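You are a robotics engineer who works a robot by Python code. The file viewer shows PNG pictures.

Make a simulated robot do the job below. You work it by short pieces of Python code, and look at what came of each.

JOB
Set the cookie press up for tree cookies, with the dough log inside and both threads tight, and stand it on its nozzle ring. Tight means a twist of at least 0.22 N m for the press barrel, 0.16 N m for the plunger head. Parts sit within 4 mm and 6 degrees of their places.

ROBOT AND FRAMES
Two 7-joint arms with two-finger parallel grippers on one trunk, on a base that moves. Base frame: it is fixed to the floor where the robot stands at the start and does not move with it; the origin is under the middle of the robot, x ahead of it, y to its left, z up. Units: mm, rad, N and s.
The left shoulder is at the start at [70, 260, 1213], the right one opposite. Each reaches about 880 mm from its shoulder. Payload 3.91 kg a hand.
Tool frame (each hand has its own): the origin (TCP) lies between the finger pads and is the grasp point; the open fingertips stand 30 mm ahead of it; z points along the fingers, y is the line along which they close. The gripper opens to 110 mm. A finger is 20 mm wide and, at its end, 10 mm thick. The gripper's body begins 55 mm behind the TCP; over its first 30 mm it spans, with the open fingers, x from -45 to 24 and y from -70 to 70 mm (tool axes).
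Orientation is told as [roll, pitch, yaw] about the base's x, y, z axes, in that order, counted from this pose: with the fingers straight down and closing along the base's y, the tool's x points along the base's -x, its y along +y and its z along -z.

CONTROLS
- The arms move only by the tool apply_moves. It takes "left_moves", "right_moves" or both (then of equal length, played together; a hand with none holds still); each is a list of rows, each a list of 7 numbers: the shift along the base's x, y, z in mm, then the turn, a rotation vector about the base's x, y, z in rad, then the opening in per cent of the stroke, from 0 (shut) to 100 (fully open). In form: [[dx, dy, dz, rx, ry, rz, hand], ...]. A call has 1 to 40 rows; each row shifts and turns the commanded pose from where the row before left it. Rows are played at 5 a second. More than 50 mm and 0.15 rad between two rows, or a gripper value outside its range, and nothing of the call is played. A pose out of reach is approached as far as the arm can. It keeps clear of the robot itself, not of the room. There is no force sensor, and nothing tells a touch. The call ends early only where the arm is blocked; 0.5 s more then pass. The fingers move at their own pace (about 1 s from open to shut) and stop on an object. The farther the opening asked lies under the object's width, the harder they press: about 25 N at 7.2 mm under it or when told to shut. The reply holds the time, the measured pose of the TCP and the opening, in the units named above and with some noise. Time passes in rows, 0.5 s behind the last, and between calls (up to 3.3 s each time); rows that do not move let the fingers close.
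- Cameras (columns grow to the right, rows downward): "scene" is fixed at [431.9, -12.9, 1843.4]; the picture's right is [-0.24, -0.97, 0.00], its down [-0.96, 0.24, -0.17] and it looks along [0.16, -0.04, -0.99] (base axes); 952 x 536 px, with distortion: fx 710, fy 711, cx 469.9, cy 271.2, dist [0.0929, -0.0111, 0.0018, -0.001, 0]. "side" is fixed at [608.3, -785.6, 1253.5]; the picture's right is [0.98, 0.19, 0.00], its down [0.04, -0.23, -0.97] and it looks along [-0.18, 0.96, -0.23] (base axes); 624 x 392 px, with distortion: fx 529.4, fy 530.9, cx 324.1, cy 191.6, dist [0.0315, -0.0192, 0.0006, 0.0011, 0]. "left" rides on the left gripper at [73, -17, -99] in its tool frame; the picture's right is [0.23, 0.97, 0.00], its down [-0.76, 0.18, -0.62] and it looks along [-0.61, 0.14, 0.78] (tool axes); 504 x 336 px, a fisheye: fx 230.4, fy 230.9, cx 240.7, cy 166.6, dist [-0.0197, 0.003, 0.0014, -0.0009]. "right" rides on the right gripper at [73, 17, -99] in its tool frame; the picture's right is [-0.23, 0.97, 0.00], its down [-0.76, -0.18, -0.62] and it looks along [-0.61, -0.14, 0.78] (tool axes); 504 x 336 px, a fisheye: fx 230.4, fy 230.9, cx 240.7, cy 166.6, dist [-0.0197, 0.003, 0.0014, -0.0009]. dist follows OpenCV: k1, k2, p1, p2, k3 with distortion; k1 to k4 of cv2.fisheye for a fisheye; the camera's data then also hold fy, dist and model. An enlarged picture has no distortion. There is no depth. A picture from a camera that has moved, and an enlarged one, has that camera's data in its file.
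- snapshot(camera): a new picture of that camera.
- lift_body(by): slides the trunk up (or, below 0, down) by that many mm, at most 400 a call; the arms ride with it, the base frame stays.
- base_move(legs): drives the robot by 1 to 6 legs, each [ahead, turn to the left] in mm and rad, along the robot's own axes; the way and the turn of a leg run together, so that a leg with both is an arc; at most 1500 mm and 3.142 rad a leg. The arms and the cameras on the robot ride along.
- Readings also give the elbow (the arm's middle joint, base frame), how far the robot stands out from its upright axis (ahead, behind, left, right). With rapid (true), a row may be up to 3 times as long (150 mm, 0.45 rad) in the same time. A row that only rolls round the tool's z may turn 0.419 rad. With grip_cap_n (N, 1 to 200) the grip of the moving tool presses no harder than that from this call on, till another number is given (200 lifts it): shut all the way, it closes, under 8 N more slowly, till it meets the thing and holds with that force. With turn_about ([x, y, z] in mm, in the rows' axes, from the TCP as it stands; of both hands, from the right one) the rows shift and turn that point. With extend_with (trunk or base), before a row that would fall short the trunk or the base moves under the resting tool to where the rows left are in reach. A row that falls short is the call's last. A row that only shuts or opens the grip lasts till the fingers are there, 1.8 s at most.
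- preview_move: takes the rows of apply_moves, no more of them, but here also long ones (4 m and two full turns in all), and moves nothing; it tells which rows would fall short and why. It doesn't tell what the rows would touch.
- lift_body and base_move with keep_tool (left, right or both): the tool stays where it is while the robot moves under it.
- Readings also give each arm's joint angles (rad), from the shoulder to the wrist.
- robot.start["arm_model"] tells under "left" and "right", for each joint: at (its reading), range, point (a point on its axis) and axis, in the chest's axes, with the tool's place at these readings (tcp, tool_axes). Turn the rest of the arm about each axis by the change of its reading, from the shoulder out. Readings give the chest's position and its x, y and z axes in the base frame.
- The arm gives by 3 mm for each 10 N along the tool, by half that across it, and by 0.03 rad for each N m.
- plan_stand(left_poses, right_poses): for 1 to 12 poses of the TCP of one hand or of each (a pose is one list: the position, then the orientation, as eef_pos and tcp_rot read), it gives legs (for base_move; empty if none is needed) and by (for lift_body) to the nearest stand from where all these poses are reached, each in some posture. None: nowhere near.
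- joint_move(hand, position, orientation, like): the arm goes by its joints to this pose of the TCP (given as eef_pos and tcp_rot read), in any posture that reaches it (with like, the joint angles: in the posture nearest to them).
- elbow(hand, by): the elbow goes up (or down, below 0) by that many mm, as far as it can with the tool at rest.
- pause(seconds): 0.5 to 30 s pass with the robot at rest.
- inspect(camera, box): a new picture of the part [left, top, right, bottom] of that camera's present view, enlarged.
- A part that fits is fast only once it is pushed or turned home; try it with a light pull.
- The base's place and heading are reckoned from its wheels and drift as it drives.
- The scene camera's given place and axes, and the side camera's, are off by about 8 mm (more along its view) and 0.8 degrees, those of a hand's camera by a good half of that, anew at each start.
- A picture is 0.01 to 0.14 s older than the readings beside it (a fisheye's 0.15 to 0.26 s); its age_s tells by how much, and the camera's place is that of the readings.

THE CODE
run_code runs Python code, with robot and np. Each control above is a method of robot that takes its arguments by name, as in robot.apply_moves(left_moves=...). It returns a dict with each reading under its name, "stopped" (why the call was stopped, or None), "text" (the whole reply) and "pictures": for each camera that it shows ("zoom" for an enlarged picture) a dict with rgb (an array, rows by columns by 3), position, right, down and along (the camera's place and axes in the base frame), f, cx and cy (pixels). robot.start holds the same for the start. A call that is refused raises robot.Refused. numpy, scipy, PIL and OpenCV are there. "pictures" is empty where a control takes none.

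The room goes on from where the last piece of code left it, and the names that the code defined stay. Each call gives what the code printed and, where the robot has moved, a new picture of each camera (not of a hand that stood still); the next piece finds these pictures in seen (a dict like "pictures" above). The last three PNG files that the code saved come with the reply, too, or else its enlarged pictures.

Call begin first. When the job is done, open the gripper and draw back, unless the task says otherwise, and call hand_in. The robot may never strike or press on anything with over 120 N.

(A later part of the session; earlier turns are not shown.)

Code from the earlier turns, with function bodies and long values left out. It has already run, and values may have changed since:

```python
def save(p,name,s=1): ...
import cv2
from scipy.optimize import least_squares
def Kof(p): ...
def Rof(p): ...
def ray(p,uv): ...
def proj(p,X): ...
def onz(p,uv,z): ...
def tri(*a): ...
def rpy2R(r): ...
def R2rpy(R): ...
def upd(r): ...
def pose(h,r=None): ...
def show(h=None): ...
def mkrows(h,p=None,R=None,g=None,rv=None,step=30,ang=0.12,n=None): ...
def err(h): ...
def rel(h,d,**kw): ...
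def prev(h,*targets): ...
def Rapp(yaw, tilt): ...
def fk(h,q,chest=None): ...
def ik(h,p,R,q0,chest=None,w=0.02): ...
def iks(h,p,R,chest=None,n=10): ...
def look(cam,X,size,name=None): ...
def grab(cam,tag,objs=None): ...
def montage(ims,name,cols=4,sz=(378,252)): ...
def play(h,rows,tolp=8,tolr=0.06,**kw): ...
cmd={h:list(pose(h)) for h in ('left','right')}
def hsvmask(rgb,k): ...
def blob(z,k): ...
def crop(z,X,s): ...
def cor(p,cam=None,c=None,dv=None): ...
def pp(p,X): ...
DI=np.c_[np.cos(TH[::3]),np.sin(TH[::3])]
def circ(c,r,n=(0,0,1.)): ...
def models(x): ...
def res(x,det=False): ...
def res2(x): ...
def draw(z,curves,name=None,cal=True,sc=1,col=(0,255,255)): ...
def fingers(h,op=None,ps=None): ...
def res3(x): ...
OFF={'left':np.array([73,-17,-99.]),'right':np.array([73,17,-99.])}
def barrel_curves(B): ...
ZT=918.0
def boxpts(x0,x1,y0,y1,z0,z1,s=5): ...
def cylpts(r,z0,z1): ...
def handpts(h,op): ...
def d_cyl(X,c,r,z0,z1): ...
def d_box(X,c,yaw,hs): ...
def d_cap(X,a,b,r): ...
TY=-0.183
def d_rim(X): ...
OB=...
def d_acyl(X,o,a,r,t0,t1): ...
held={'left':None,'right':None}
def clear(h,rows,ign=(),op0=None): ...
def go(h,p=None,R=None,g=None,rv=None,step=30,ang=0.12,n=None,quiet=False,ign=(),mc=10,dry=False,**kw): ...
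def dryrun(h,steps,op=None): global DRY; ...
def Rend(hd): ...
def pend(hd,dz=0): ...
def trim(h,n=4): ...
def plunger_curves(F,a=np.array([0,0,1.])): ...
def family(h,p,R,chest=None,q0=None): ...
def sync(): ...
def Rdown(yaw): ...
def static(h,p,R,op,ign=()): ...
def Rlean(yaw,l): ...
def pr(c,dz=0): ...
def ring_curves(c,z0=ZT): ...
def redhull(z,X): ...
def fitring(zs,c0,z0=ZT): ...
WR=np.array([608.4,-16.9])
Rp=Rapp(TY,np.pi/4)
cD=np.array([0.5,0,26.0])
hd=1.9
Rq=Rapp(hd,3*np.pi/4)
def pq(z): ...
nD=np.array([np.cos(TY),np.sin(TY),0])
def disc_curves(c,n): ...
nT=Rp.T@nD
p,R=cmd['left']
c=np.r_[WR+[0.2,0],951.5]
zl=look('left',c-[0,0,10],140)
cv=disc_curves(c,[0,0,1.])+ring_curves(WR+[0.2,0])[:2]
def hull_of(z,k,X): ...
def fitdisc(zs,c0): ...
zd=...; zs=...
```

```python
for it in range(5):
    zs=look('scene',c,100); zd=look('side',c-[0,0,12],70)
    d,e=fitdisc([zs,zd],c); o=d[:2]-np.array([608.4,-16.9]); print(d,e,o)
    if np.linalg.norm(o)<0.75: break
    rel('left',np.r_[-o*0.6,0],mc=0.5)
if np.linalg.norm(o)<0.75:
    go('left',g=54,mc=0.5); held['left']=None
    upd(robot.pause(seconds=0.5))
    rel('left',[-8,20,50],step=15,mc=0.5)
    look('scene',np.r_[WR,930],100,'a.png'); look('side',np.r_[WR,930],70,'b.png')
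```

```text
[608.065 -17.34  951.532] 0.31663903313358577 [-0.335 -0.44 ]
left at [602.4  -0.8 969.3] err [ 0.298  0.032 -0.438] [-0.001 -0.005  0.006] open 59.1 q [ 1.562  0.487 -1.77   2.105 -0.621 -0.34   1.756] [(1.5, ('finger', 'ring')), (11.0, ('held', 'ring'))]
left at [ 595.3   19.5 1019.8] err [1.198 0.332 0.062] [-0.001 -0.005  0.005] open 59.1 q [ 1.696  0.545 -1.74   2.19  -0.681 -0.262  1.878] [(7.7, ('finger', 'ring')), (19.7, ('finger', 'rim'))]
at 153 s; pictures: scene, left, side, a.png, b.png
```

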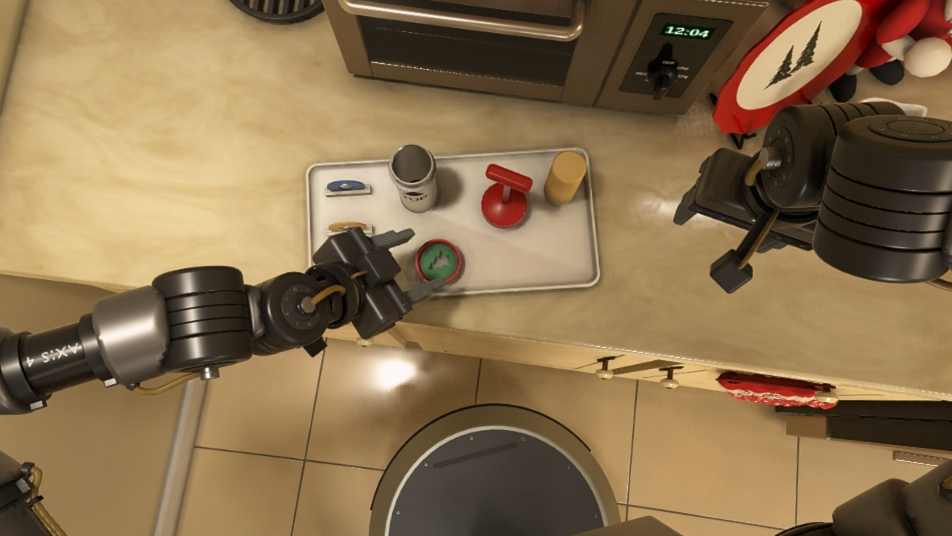

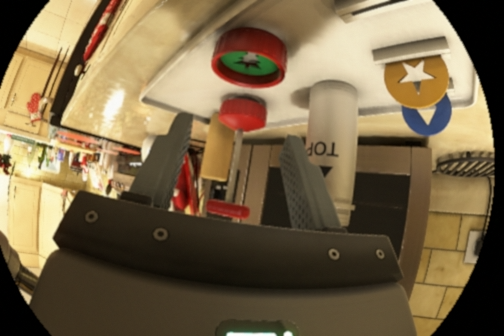

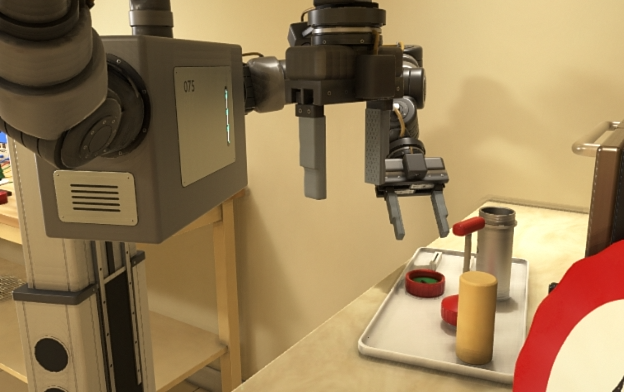

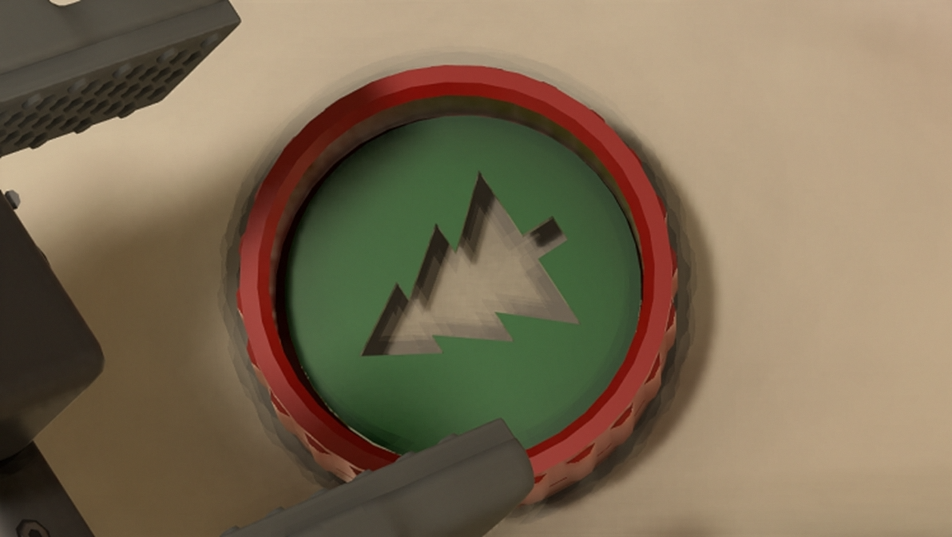

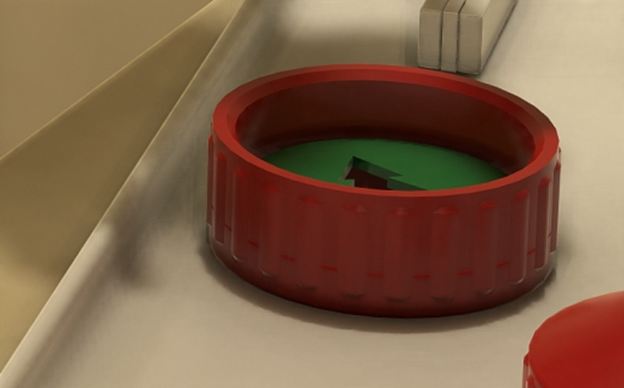

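```python
zl=look('left',np.r_[WR,930],90); zs=look('scene',np.r_[WR,930],100); zd=look('side',np.r_[WR,930],70)
print(fitring([zs,zd],WR))
cv=disc_curves(np.r_[WR,ZT+10.5],[0,0,1.])+ring_curves(WR)[1:2]
montage([draw(z,cv,sc=1.5) for z in(zl,zs,zd)],'a.png',2,(800,560))
```

```text
(array([608.314, -16.738]), np.float64(0.3266476715793498))
at 153 s; pictures: a.png
```

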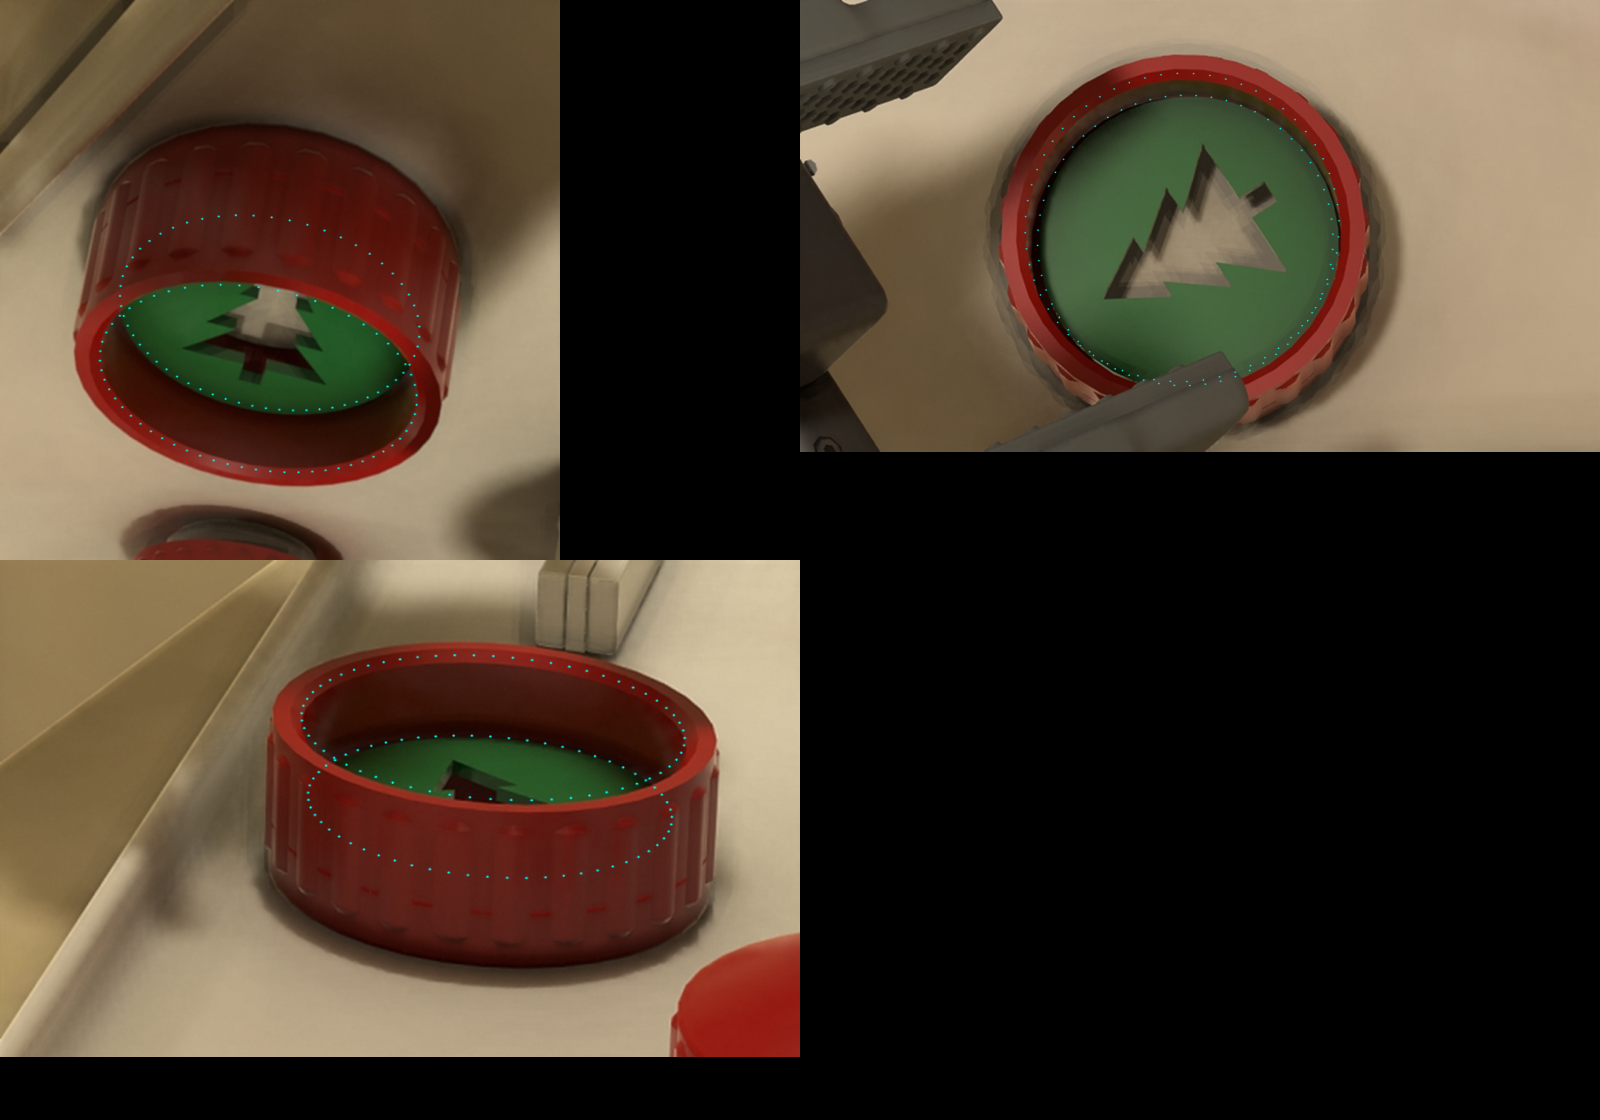

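```python
WR=np.array([608.3,-16.8])
Rh=Rapp(-1.0,0.45); cH=np.array([0,0,21.]); pH=np.r_[WR,ZT+15.5]-Rh@cH
print(static('left',pH,Rh,72,('ring',)))
hb=np.array([np.cos(-1.0),np.sin(-1.0),0])
pStage=pH-hb*75+[0,0,45]
dryrun('left',[dict(p=[590,130,1120],R=Rapp(hd,np.pi/2)),dict(rv=[0,0,-2.9]),dict(p=pStage+[10,0,60],R=Rapp(-1.0,0.8)),dict(p=pStage,R=Rh),dict(p=pH-hb*20+[0,0,12],ign=('ring',)),dict(p=pH,ign=('ring',))],op=72)
BA=np.array([707.0,-14.4]); ZB=1048
```

```text
[(-2.0, 'body', 'rim'), (-1.0, 'finger', 'rim'), (2.6, 'finger', 'tray'), (6.6, 'finger', 'counter')]
dry [(39.8, ('finger', 'barrel')), (55.3, ('finger', 'orange')), (60.9, ('finger', 'ring')), (69.9, ('finger', 'rim'))]
dry [(118.2, ('finger', 'barrel')), (131.8, ('finger', 'orange')), (152.0, ('body', 'barrel')), (160.4, ('finger', 'blue'))]
dry [(80.6, ('finger', 'orange')), (87.4, ('finger', 'barrel')), (90.2, ('finger', 'greenH')), (93.1, ('finger', 'rim'))]
dry [(37.0, ('finger', 'greenH')), (40.5, ('finger', 'rim')), (47.6, ('finger', 'tray')), (51.6, ('finger', 'counter'))]
dry [(4.6, ('finger', 'rim')), (14.2, ('body', 'rim')), (14.6, ('finger', 'tray')), (18.6, ('finger', 'counter'))]
dry [(-2.0, ('body', 'rim')), (-1.0, ('finger', 'rim')), (2.6, ('finger', 'tray')), (6.6, ('finger', 'counter'))]
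every row is in reach
at 153 s; pictures: scene, side
```

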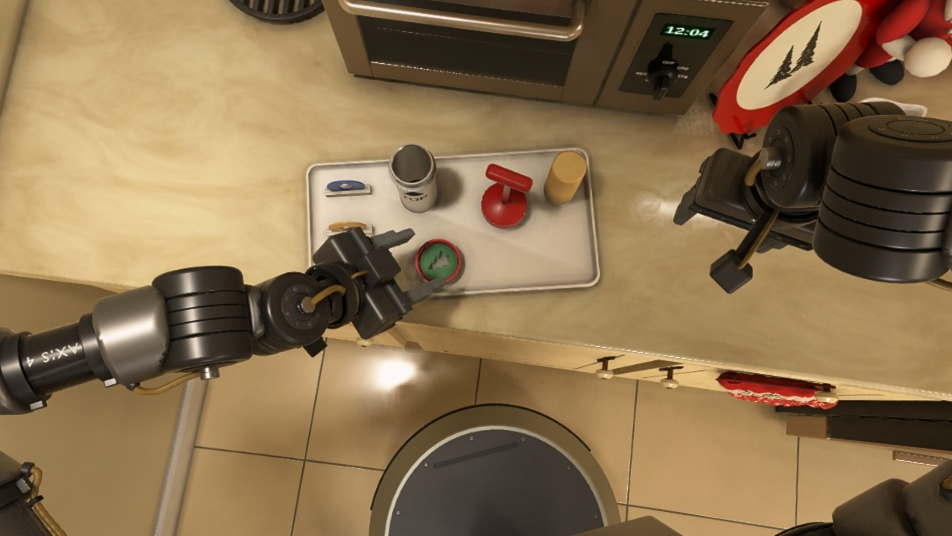

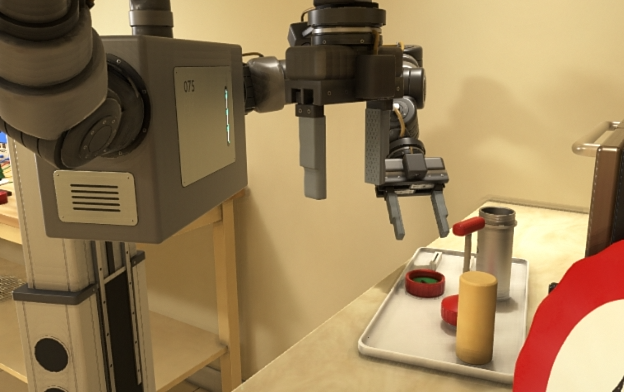

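```python
def campts(h):
    sg=-1 if h=='left' else 1
    al=np.array([-0.61,-0.14*sg,0.78]); rt=np.array([-0.23*sg,0.97,0]); dn=np.cross(al,rt)
    return OFF[h]+boxpts(-14,14,-14,14,-28,2,6)@np.array([rt,dn,al])
_hp=handpts
def handpts(h,op):
    P=_hp(h,op); sg=-1 if h=='left' else 1
    P['cam']=np.r_[campts(h),boxpts(35,70,sg*10-10,sg*10+10,-135,-110,8)]; return P
def sweep_clear(pL,RL,ztip,opR,c):
    X=np.concatenate(list(handpts('left',60).values()))@RL.T+pL
    return min(d_cyl(X,c,np.hypot(opR/2+10,10),ztip,ztip+25).min(),d_cyl(X,c,np.hypot(opR/2+17,12),ztip+25,ztip+85).min(),d_cyl(X,c,75,ztip+85,ztip+140).min(),d_cyl(X,c,108,ztip+118,ztip+170).min())
for hdg in(-0.7,-0.85,-1.0):
  for tl,zc in((0.45,20),(0.5,18),(0.5,20),(0.55,18)):
    R=Rapp(hdg,tl); p=np.r_[WR,ZT+zc]-R@np.array([0,0,22.])
    print(hdg,tl,zc,static('left',p,R,68,('ring',))[:3],round(sweep_clear(p,R,ZT+128,60,WR),1))
save(look('side',np.r_[562,-17,925],50),'a.png')
```

```text
-0.7 0.45 20 [(6.6, 'finger', 'rim'), (7.5, 'finger', 'tray'), (11.5, 'finger', 'counter')] 16.2
-0.7 0.5 18 [(5.4, 'finger', 'tray'), (5.6, 'finger', 'rim'), (9.4, 'finger', 'counter')] 10.4
-0.7 0.5 20 [(7.3, 'finger', 'rim'), (7.4, 'finger', 'tray'), (11.4, 'finger', 'counter')] 9.2
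-0.7 0.55 18 [(5.3, 'finger', 'tray'), (6.1, 'finger', 'rim'), (9.3, 'finger', 'counter')] 3.6
-0.85 0.45 20 [(4.6, 'finger', 'rim'), (7.5, 'finger', 'tray'), (9.2, 'body', 'rim')] 16.2
-0.85 0.5 18 [(3.2, 'finger', 'rim'), (5.4, 'finger', 'tray'), (9.4, 'finger', 'counter')] 10.4
-0.85 0.5 20 [(4.9, 'finger', 'rim'), (7.4, 'finger', 'tray'), (11.4, 'finger', 'counter')] 9.2
-0.85 0.55 18 [(3.7, 'finger', 'rim'), (5.3, 'finger', 'tray'), (9.3, 'finger', 'counter')] 3.6
-1.0 0.45 20 [(2.4, 'finger', 'rim'), (3.0, 'body', 'rim'), (7.5, 'finger', 'tray')] 16.2
-1.0 0.5 18 [(1.4, 'finger', 'rim'), (5.4, 'body', 'rim'), (5.4, 'finger', 'tray')] 10.4
-1.0 0.5 20 [(2.4, 'finger', 'rim'), (7.4, 'body', 'rim'), (7.4, 'finger', 'tray')] 9.2
-1.0 0.55 18 [(1.2, 'finger', 'rim'), (5.3, 'finger', 'tray'), (9.3, 'finger', 'counter')] 3.6
at 153 s; pictures: a.png
```

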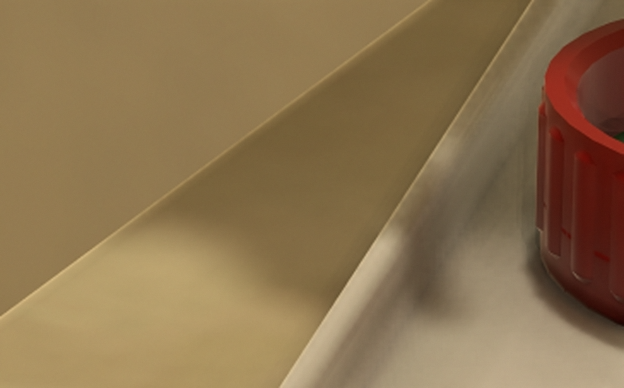

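```python
HD=-0.8; Rh=Rapp(HD,0.45); cH=np.array([0,0,22.]); pH=np.r_[WR,ZT+19.5]-Rh@cH
hb=np.array([np.cos(HD),np.sin(HD),0]); pStage=pH+[-30,80,45]
go('left',[590,130,1120],Rapp(hd,np.pi/2),g=63)
go('left',rv=[0,0,-2.9])
go('left',pStage+[20,0,60],Rapp(-1.0,0.8))
go('left',pStage,Rapp(-1.0,0.5),step=20,ang=0.08)
Rb=Rdown(-0.3)
dryrun('right',[dict(p=[600,-150,1170],R=Rb),dict(p=np.r_[BA,1130]),dict(p=np.r_[BA,ZB+18.5],ign=('barrel',)),dict(p=np.r_[BA,ZB+60],ign=('barrel',)),dict(p=np.r_[WR,ZB+60],ign=('barrel',)),dict(p=np.r_[WR,ZB+30],ign=('barrel',)),dict(rv=[0,0,-2.6],ign=('barrel',)),dict(rv=[0,0,-2.6],ign=('barrel',))],op=62)
```

```text
left at [ 594.   129.4 1119.5] err [ 4.  -0.6 -0.5] [-0.003  0.003  0.002] open 69.3 q [ 2.225  0.33  -1.895  1.944 -1.243  0.539  1.936] [(40.8, ('finger', 'barrel')), (56.4, ('finger', 'orange'))]
left at [ 591.1  130.5 1119.2] err [ 1.1  0.5 -0.8] [ 0.003  0.001 -0.004] open 69.3 q [ 2.358  0.276 -2.107  1.974 -1.011  0.585 -0.915] [(119.6, ('finger', 'barrel')), (132.3, ('finger', 'orange'))]
left at [ 585.1   78.1 1051.2] err [ 0.602  0.689 -0.869] [-0.003 -0.005  0.   ] open 69.3 q [ 2.018  0.6   -2.04   2.374 -0.562 -0.384 -0.949] [(74.6, ('finger', 'orange')), (87.4, ('finger', 'barrel'))]
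left at [565.1  79.9 992.3] err [0.602 2.489 0.231] [ 0.005 -0.003 -0.008] open 69.3 q [ 1.484  0.822 -1.937  2.426 -0.12  -0.658 -1.663] [(40.0, ('finger', 'greenH')), (44.4, ('finger', 'rim'))]
dry [(78.7, ('finger', 'phandle')), (98.0, ('finger', 'prod')), (119.9, ('body', 'ovenh')), (129.8, ('finger', 'dough'))]
dry [(45.2, ('finger', 'phandle')), (52.1, ('finger', 'barrel')), (59.3, ('body', 'ovenh')), (67.1, ('finger', 'prod'))]
dry [(34.7, ('finger', 'phandle')), (54.9, ('body', 'ovenh')), (59.0, ('body', 'phandle')), (63.4, ('finger', 'prod'))]
dry [(35.6, ('finger', 'phandle')), (54.9, ('body', 'ovenh')), (66.4, ('finger', 'prod')), (69.2, ('body', 'phandle'))]
dry [(35.4, ('finger', 'phandle')), (62.5, ('body', 'ovenh')), (65.0, ('finger', 'prod')), (92.5, ('body', 'other'))]
dry [(67.4, ('finger', 'phandle')), (75.9, ('finger', 'prod')), (76.0, ('finger', 'other')), (81.8, ('body', 'other'))]
dry [(47.8, ('finger', 'phandle')), (66.0, ('finger', 'prod')), (69.6, ('finger', 'other')), (71.1, ('body', 'other'))]
dry [(47.8, ('finger', 'phandle')), (66.1, ('finger', 'prod')), (69.6, ('finger', 'other')), (71.1, ('body', 'other'))]
every row is in reach
at 164 s; pictures: scene, left, side
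```

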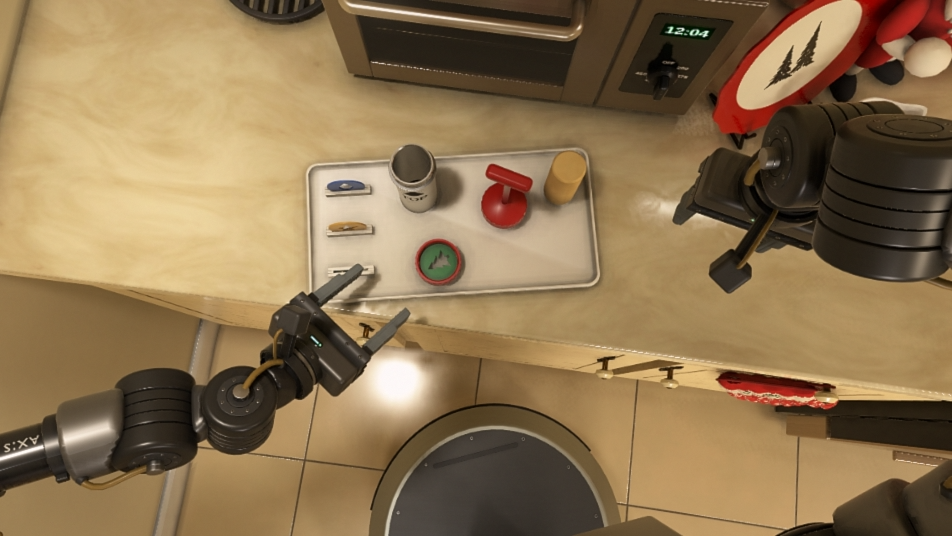

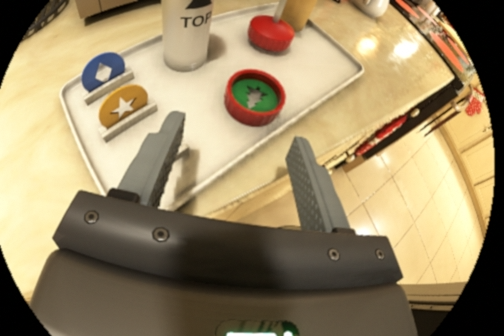

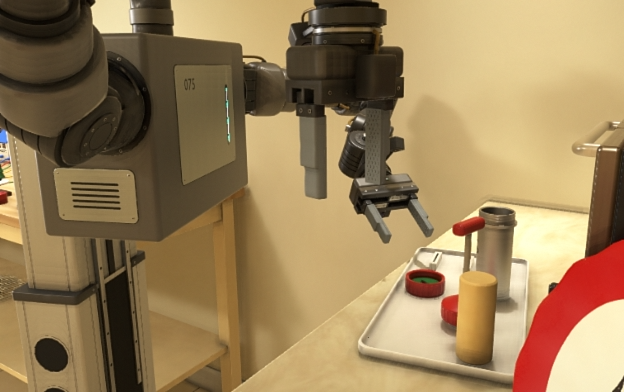

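```python
go('right',[600,-150,1170],Rb,g=58)
go('right',np.r_[BA,1130],step=25)
trim('right')
go('right',np.r_[BA,ZB+36],Rb,step=15,mc=3)
trim('right')
def barrel_curves(c,zt,a=np.array([0,0,1.])):
    B=np.r_[c[:2],zt]
    return [circ(B,24.6,a)[::2],circ(B,22.5,a)[::2],circ(B-a*14.5,28,a)[::2],circ(B-a*130,24.6,a)[::2]]
cv=barrel_curves(BA,ZB)
draw(look('right',np.r_[BA,ZB],150),cv+fingers('right',ps=cmd['right']),'a.png',sc=1.5)
draw(look('side',np.r_[BA,ZB],80),cv+fingers('right',ps=cmd['right']),'b.png',sc=1.5)
```

```text
right at [ 601.6 -144.2 1167.7] err [ 1.6  5.8 -2.3] [ 0.005 -0.003  0.001] open 64.2 q [ 2.398  0.314 -2.04   1.883 -1.148  0.684 -2.883] [(78.9, ('finger', 'phandle')), (97.9, ('finger', 'prod'))]
right at [ 708.9  -13.2 1128.2] err [ 1.9  1.2 -1.8] [ 0.004 -0.     0.001] open 64.2 q [ 2.229 -0.159 -2.26   1.21  -1.03   0.876 -3.032] [(44.7, ('finger', 'phandle')), (52.1, ('finger', 'barrel'))]
trim [ 2.25  -0.2   -1.575  0.005 -0.003  0.001] sd [0.229 0.367 0.75  0.    0.    0.   ]
right at [ 706.3  -13.8 1082.6] err [-0.7  0.6 -1.4] [-0.003 -0.001  0.001] open 64.2 q [ 2.164 -0.138 -2.243  1.279 -0.998  0.768 -2.974] [(7.0, ('finger', 'barrel')), (36.9, ('finger', 'phandle'))]
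trim [-0.4    0.575  0.5   -0.004 -0.003  0.001] sd [0.274 0.823 0.324 0.    0.    0.   ]
at 175 s; pictures: scene, right, side, a.png, b.png
```

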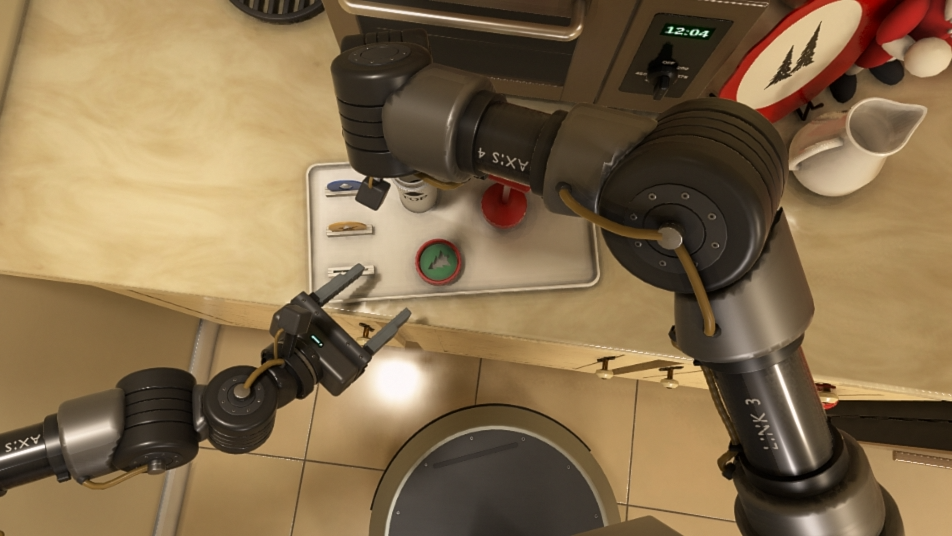

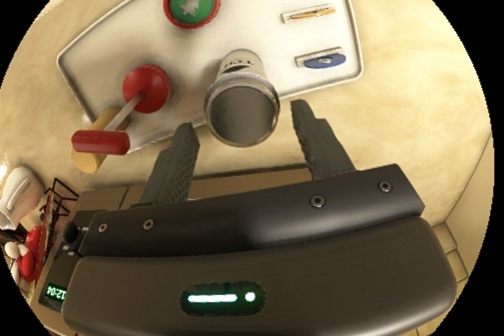

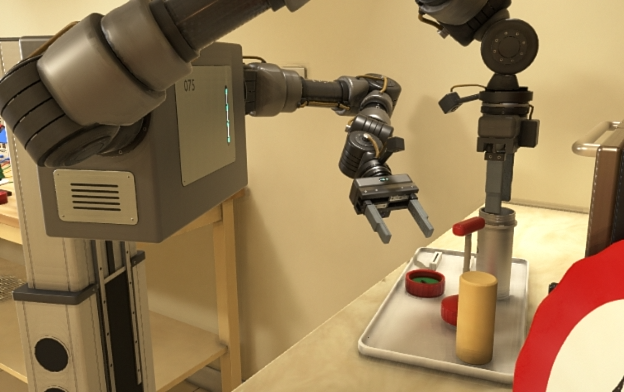

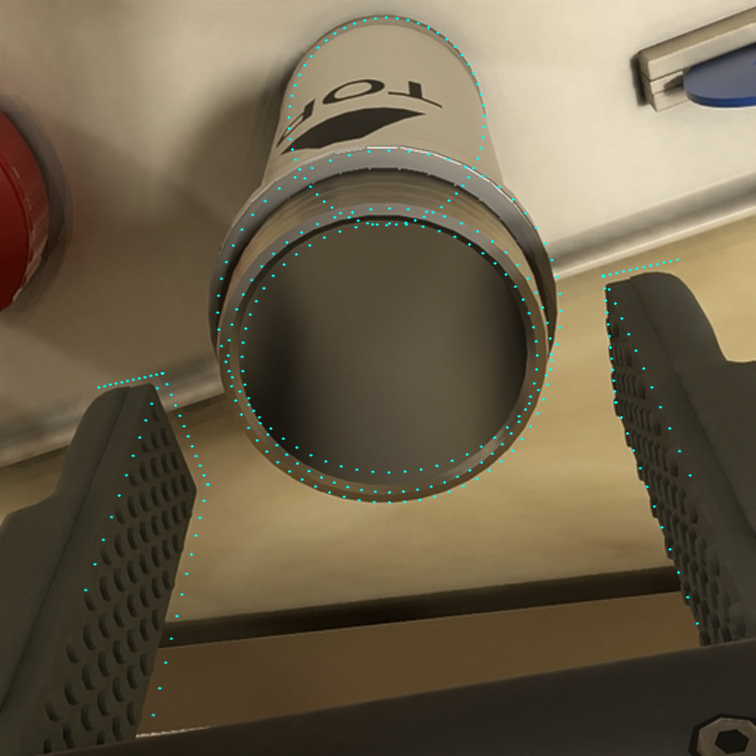

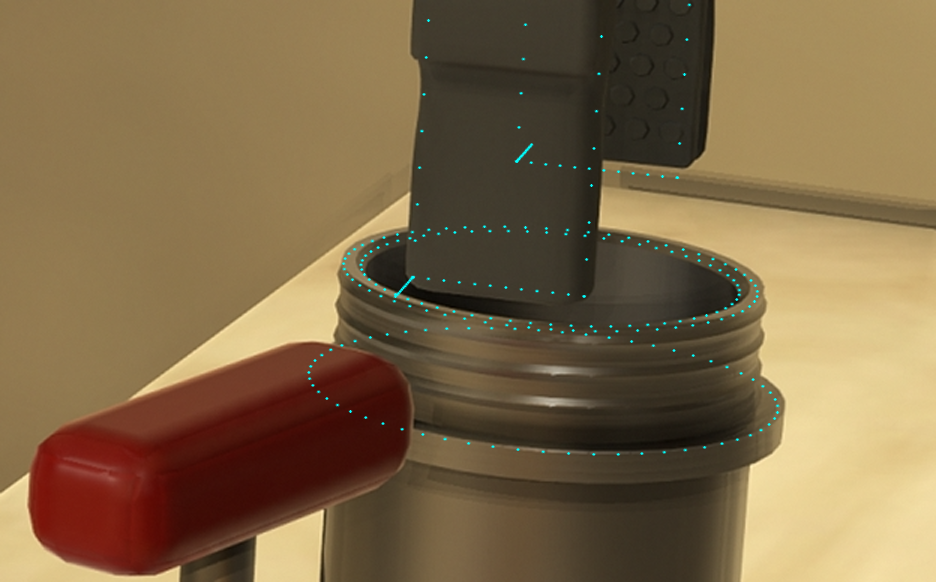

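```python
pB=np.r_[BA+[-1.0,0],ZB+17]
go('right',pB,Rb,step=5,mc=3,ign=('barrel',))
zr=look('right',np.r_[BA,ZB],170); zd=look('side',np.r_[BA,ZB],80)
ps=(np.r_[BA,ZB+17],Rb)
draw(zr,cv+fingers('right',ps=ps),'a.png',sc=1.5); draw(zd,cv+fingers('right',ps=ps),'b.png',sc=1.5)
```

```text
right at [ 705.7  -13.7 1064. ] err [-0.3  0.7 -1. ] [-0.002  0.008  0.   ] open 64.2 q [ 2.129 -0.136 -2.243  1.29  -0.983  0.737 -2.958] [(33.4, ('finger', 'phandle')), (55.9, ('body', 'ovenh'))]
at 176 s; pictures: scene, right, side, a.png, b.png
```

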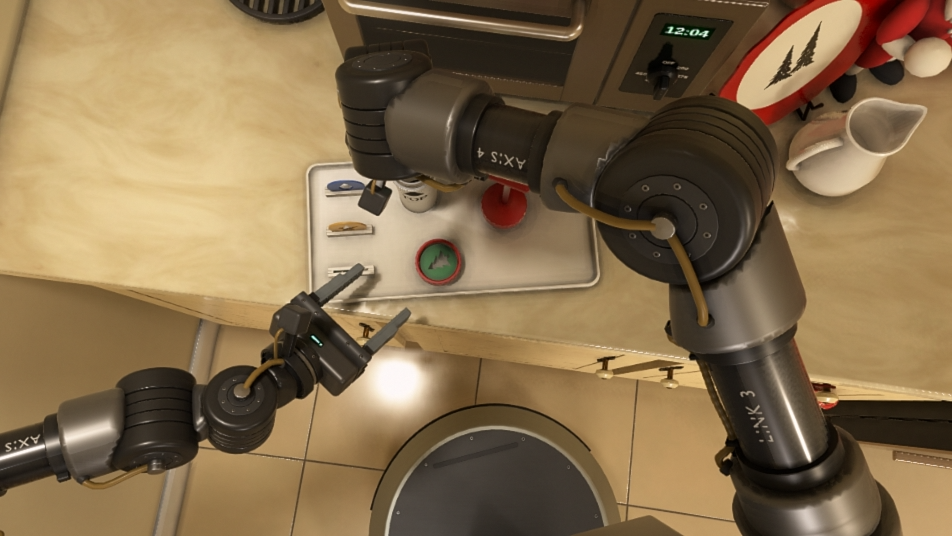

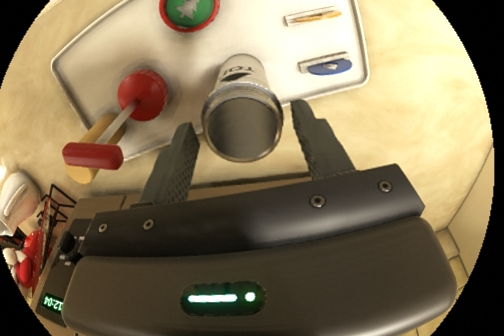

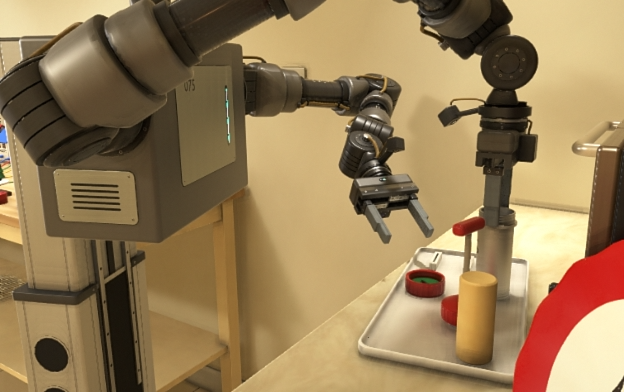

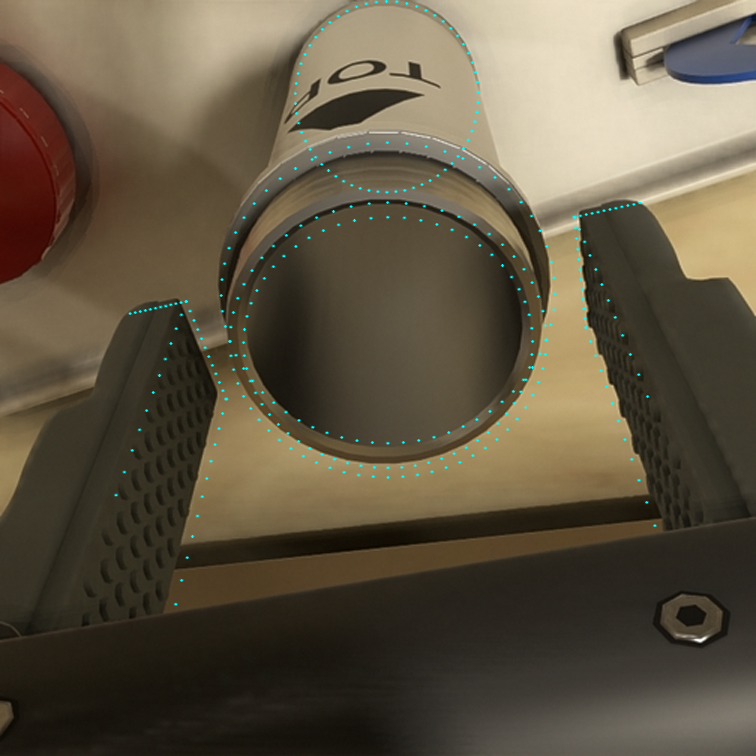

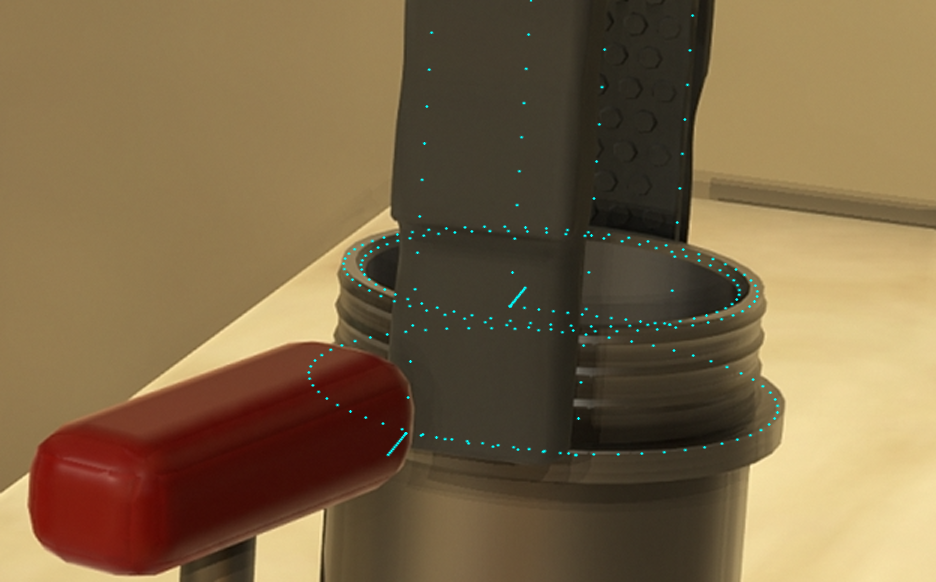

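```python
trim('right')
go('right',pB+[-0.6,0,0],Rb,mc=3,ign=('barrel',))
go('right',g=0,ign=('barrel',),grip_cap_n=25); go('right',g=0,ign=('barrel',))
OB.pop('barrel')
held['right']=np.r_[cylpts(25,17,147),cylpts(28,31,35)]
go('right',np.r_[BA,ZB+17+35],step=8,mc=-2)
go('right',np.r_[WR+[25,0],ZB+17+38],step=15,mc=5)
go('right',np.r_[WR,ZB+17+34],step=10,mc=5)
trim('right')
go('right',np.r_[WR,ZB+17+28],Rb,step=5,mc=3)
cv=barrel_curves(WR,ZB+28)+ring_curves(WR)[1:2]
zl=look('left',np.r_[WR,945],110); zd=look('side',np.r_[WR,945],70)
draw(zl,cv,'a.png',sc=1.5); draw(zd,cv,'b.png',sc=1.5); draw(look('side',np.r_[WR,1010],200),cv,'c.png',sc=1.5)
```

```text
trim [-0.675  0.825  0.2   -0.001  0.008  0.   ] sd [0.083 0.148 0.738 0.    0.    0.   ]
right at [ 705.8  -15.9 1064.4] err [ 0.4 -1.5 -0.6] [ 0.004 -0.005  0.   ] open 64.2 q [ 2.131 -0.122 -2.236  1.309 -0.977  0.714 -2.951] [(33.3, ('finger', 'phandle')), (56.5, ('body', 'ovenh'))]
right at [ 705.4  -15.6 1064.5] err [ 0.  -1.2 -0.5] [ 0.004 -0.005  0.   ] open 49.4 q [ 2.131 -0.12  -2.236  1.312 -0.977  0.712 -2.95 ] [(33.3, ('finger', 'phandle')), (56.5, ('body', 'ovenh'))]
right at [ 706.6  -16.1 1065. ] err [ 1.2 -1.7  0. ] [ 0.002 -0.005  0.   ] open 49.4 q [ 2.131 -0.122 -2.236  1.311 -0.977  0.714 -2.95 ] [(40.8, ('finger', 'phandle')), (56.5, ('body', 'ovenh'))]
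right at [ 705.8  -15.2 1100.4] err [-1.2 -0.8  0.4] [ 0.002 -0.005  0.   ] open 49.4 q [ 2.192 -0.133 -2.243  1.278 -0.998  0.794 -2.979] [(9.0, ('held', 'tray')), (13.0, ('held', 'counter'))]
right at [ 633.   -16.2 1103.4] err [-0.3  0.6  0.4] [ 0.001 -0.007  0.   ] open 49.4 q [ 2.248 -0.019 -2.075  1.623 -1.012  0.644 -2.759] [(16.8, ('held', 'ring')), (36.0, ('held', 'rim'))]
right at [ 610.4  -17.4 1099.3] err [ 2.1 -0.6  0.3] [ 0.001 -0.007  0.   ] open 49.4 q [ 2.255  0.005 -2.032  1.724 -1.012  0.602 -2.681] [(14.0, ('held', 'ring')), (29.0, ('held', 'rim'))]
trim [ 1.05   0.025 -0.225  0.001 -0.006  0.   ] sd [0.364 0.576 0.75  0.    0.001 0.   ]
right at [ 607.6  -17.  1091.9] err [-0.7 -0.2 -1.1] [-0.005  0.006 -0.001] open 49.4 q [ 2.241  0.    -2.037  1.723 -1.011  0.6   -2.679] [(8.0, ('held', 'ring')), (23.8, ('held', 'rim'))]
at 186 s; pictures: scene, right, side, a.png, b.png, c.png
```

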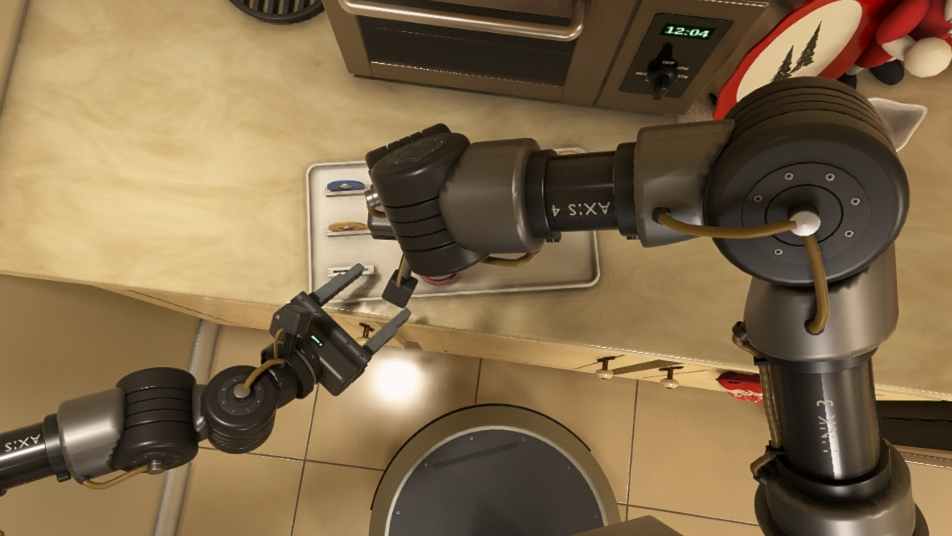

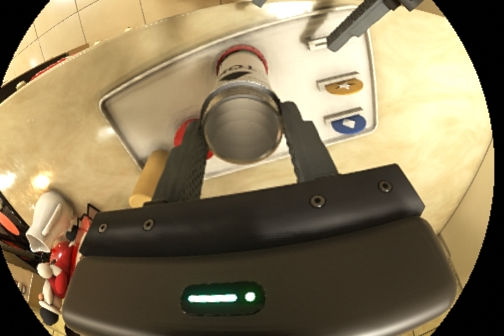

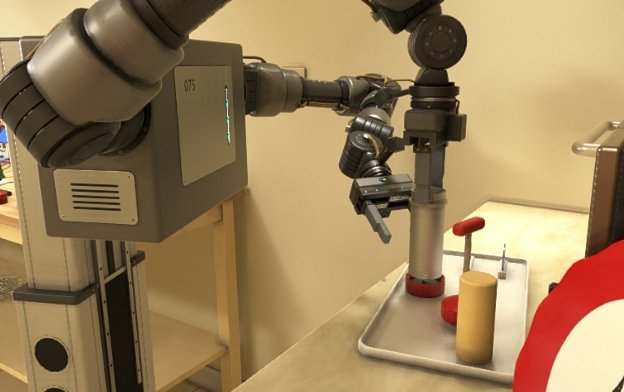

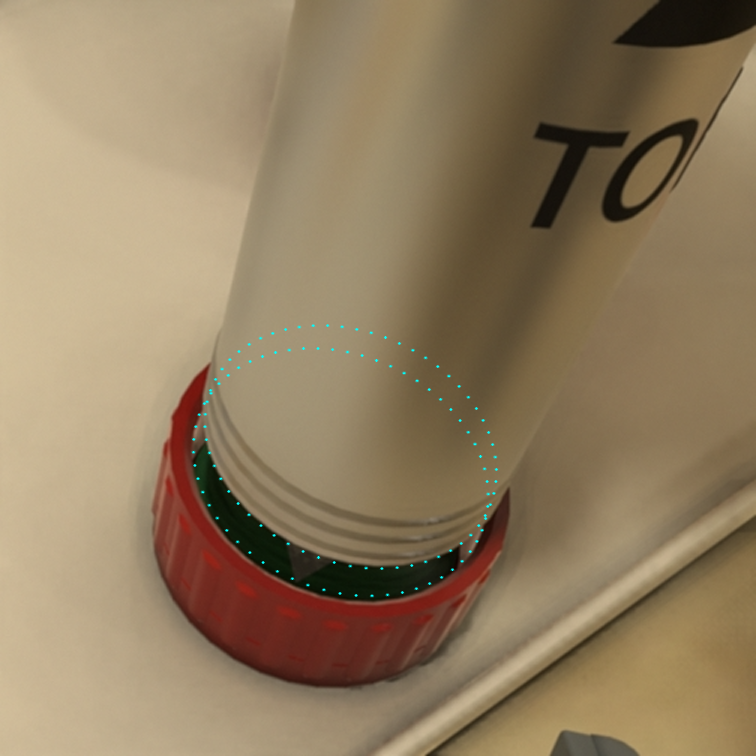

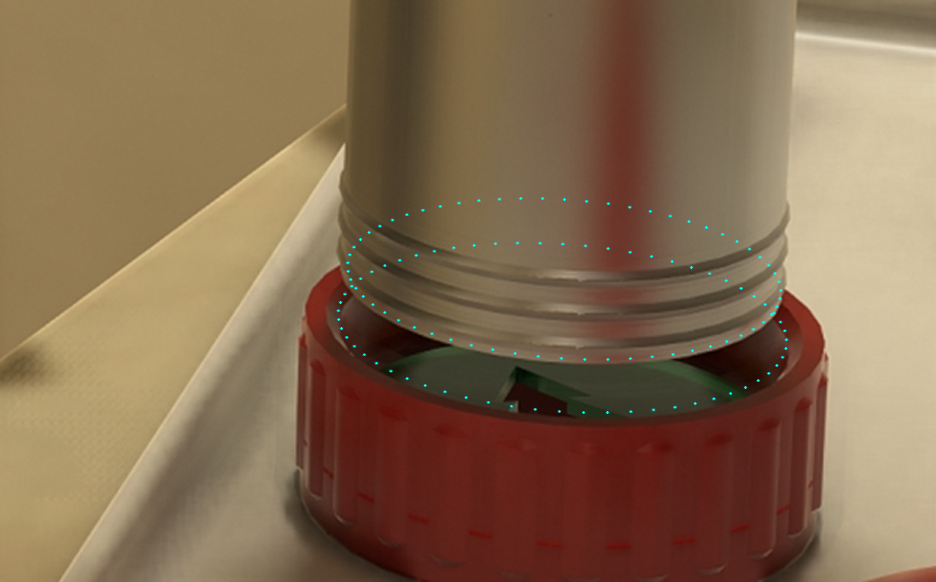

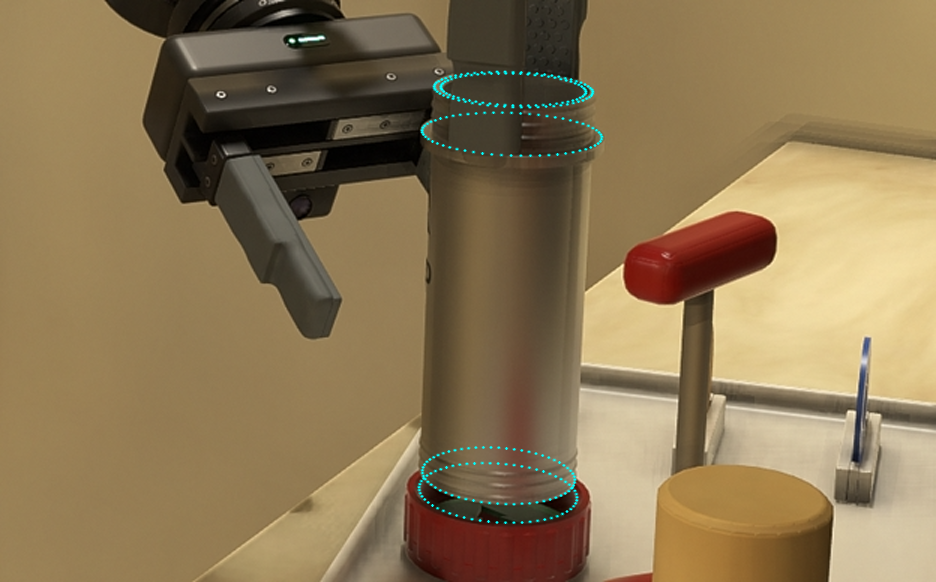

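```python
ims=[]
for dz in(24,22,20,18,16.5):
    go('right',np.r_[WR+[0.2,0],ZB+17+dz],step=2,mc=-20)
    z=look('side',np.r_[WR,945],70); ims.append(draw(z,[circ(np.r_[WR,ZT+dz-0.5+9.3],25.2)[::2]]+ring_curves(WR)[:1]))
    if err('right')[0][2]>2.2: break
montage(ims,'a.png',3,(624,388))
```

```text
right at [ 609.6  -16.7 1089.9] err [1.1 0.1 0.9] [-0.005  0.006 -0.001] open 49.4 q [ 2.236 -0.002 -2.037  1.724 -1.011  0.593 -2.677] [(4.0, ('held', 'ring')), (20.6, ('held', 'rim'))]
right at [ 609.2  -18.1 1086.8] err [ 0.7 -1.3 -0.2] [-0.005  0.006 -0.001] open 49.4 q [ 2.231  0.    -2.04   1.726 -1.007  0.586 -2.676] [(2.0, ('held', 'ring')), (19.1, ('held', 'rim'))]
right at [ 607.9  -16.7 1084.8] err [-0.6  0.1 -0.2] [-0.004  0.004 -0.003] open 49.4 q [ 2.227 -0.002 -2.039  1.73  -1.007  0.583 -2.672] [(-0.0, ('held', 'ring')), (17.7, ('held', 'rim'))]
right at [ 609.2  -16.7 1082.3] err [ 0.7  0.1 -0.7] [-0.004  0.005  0.   ] open 49.4 q [ 2.224 -0.002 -2.04   1.73  -1.005  0.579 -2.672] [(-2.0, ('held', 'ring')), (16.4, ('held', 'rim'))]
right at [ 607.5  -18.3 1082.4] err [-1.  -1.5  0.9] [-0.004  0.005  0.   ] open 49.4 q [ 2.22  -0.003 -2.04   1.731 -1.005  0.574 -2.669] [(-3.5, ('held', 'ring')), (15.6, ('held', 'rim'))]
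at 189 s; pictures: scene, right, side, a.png
```

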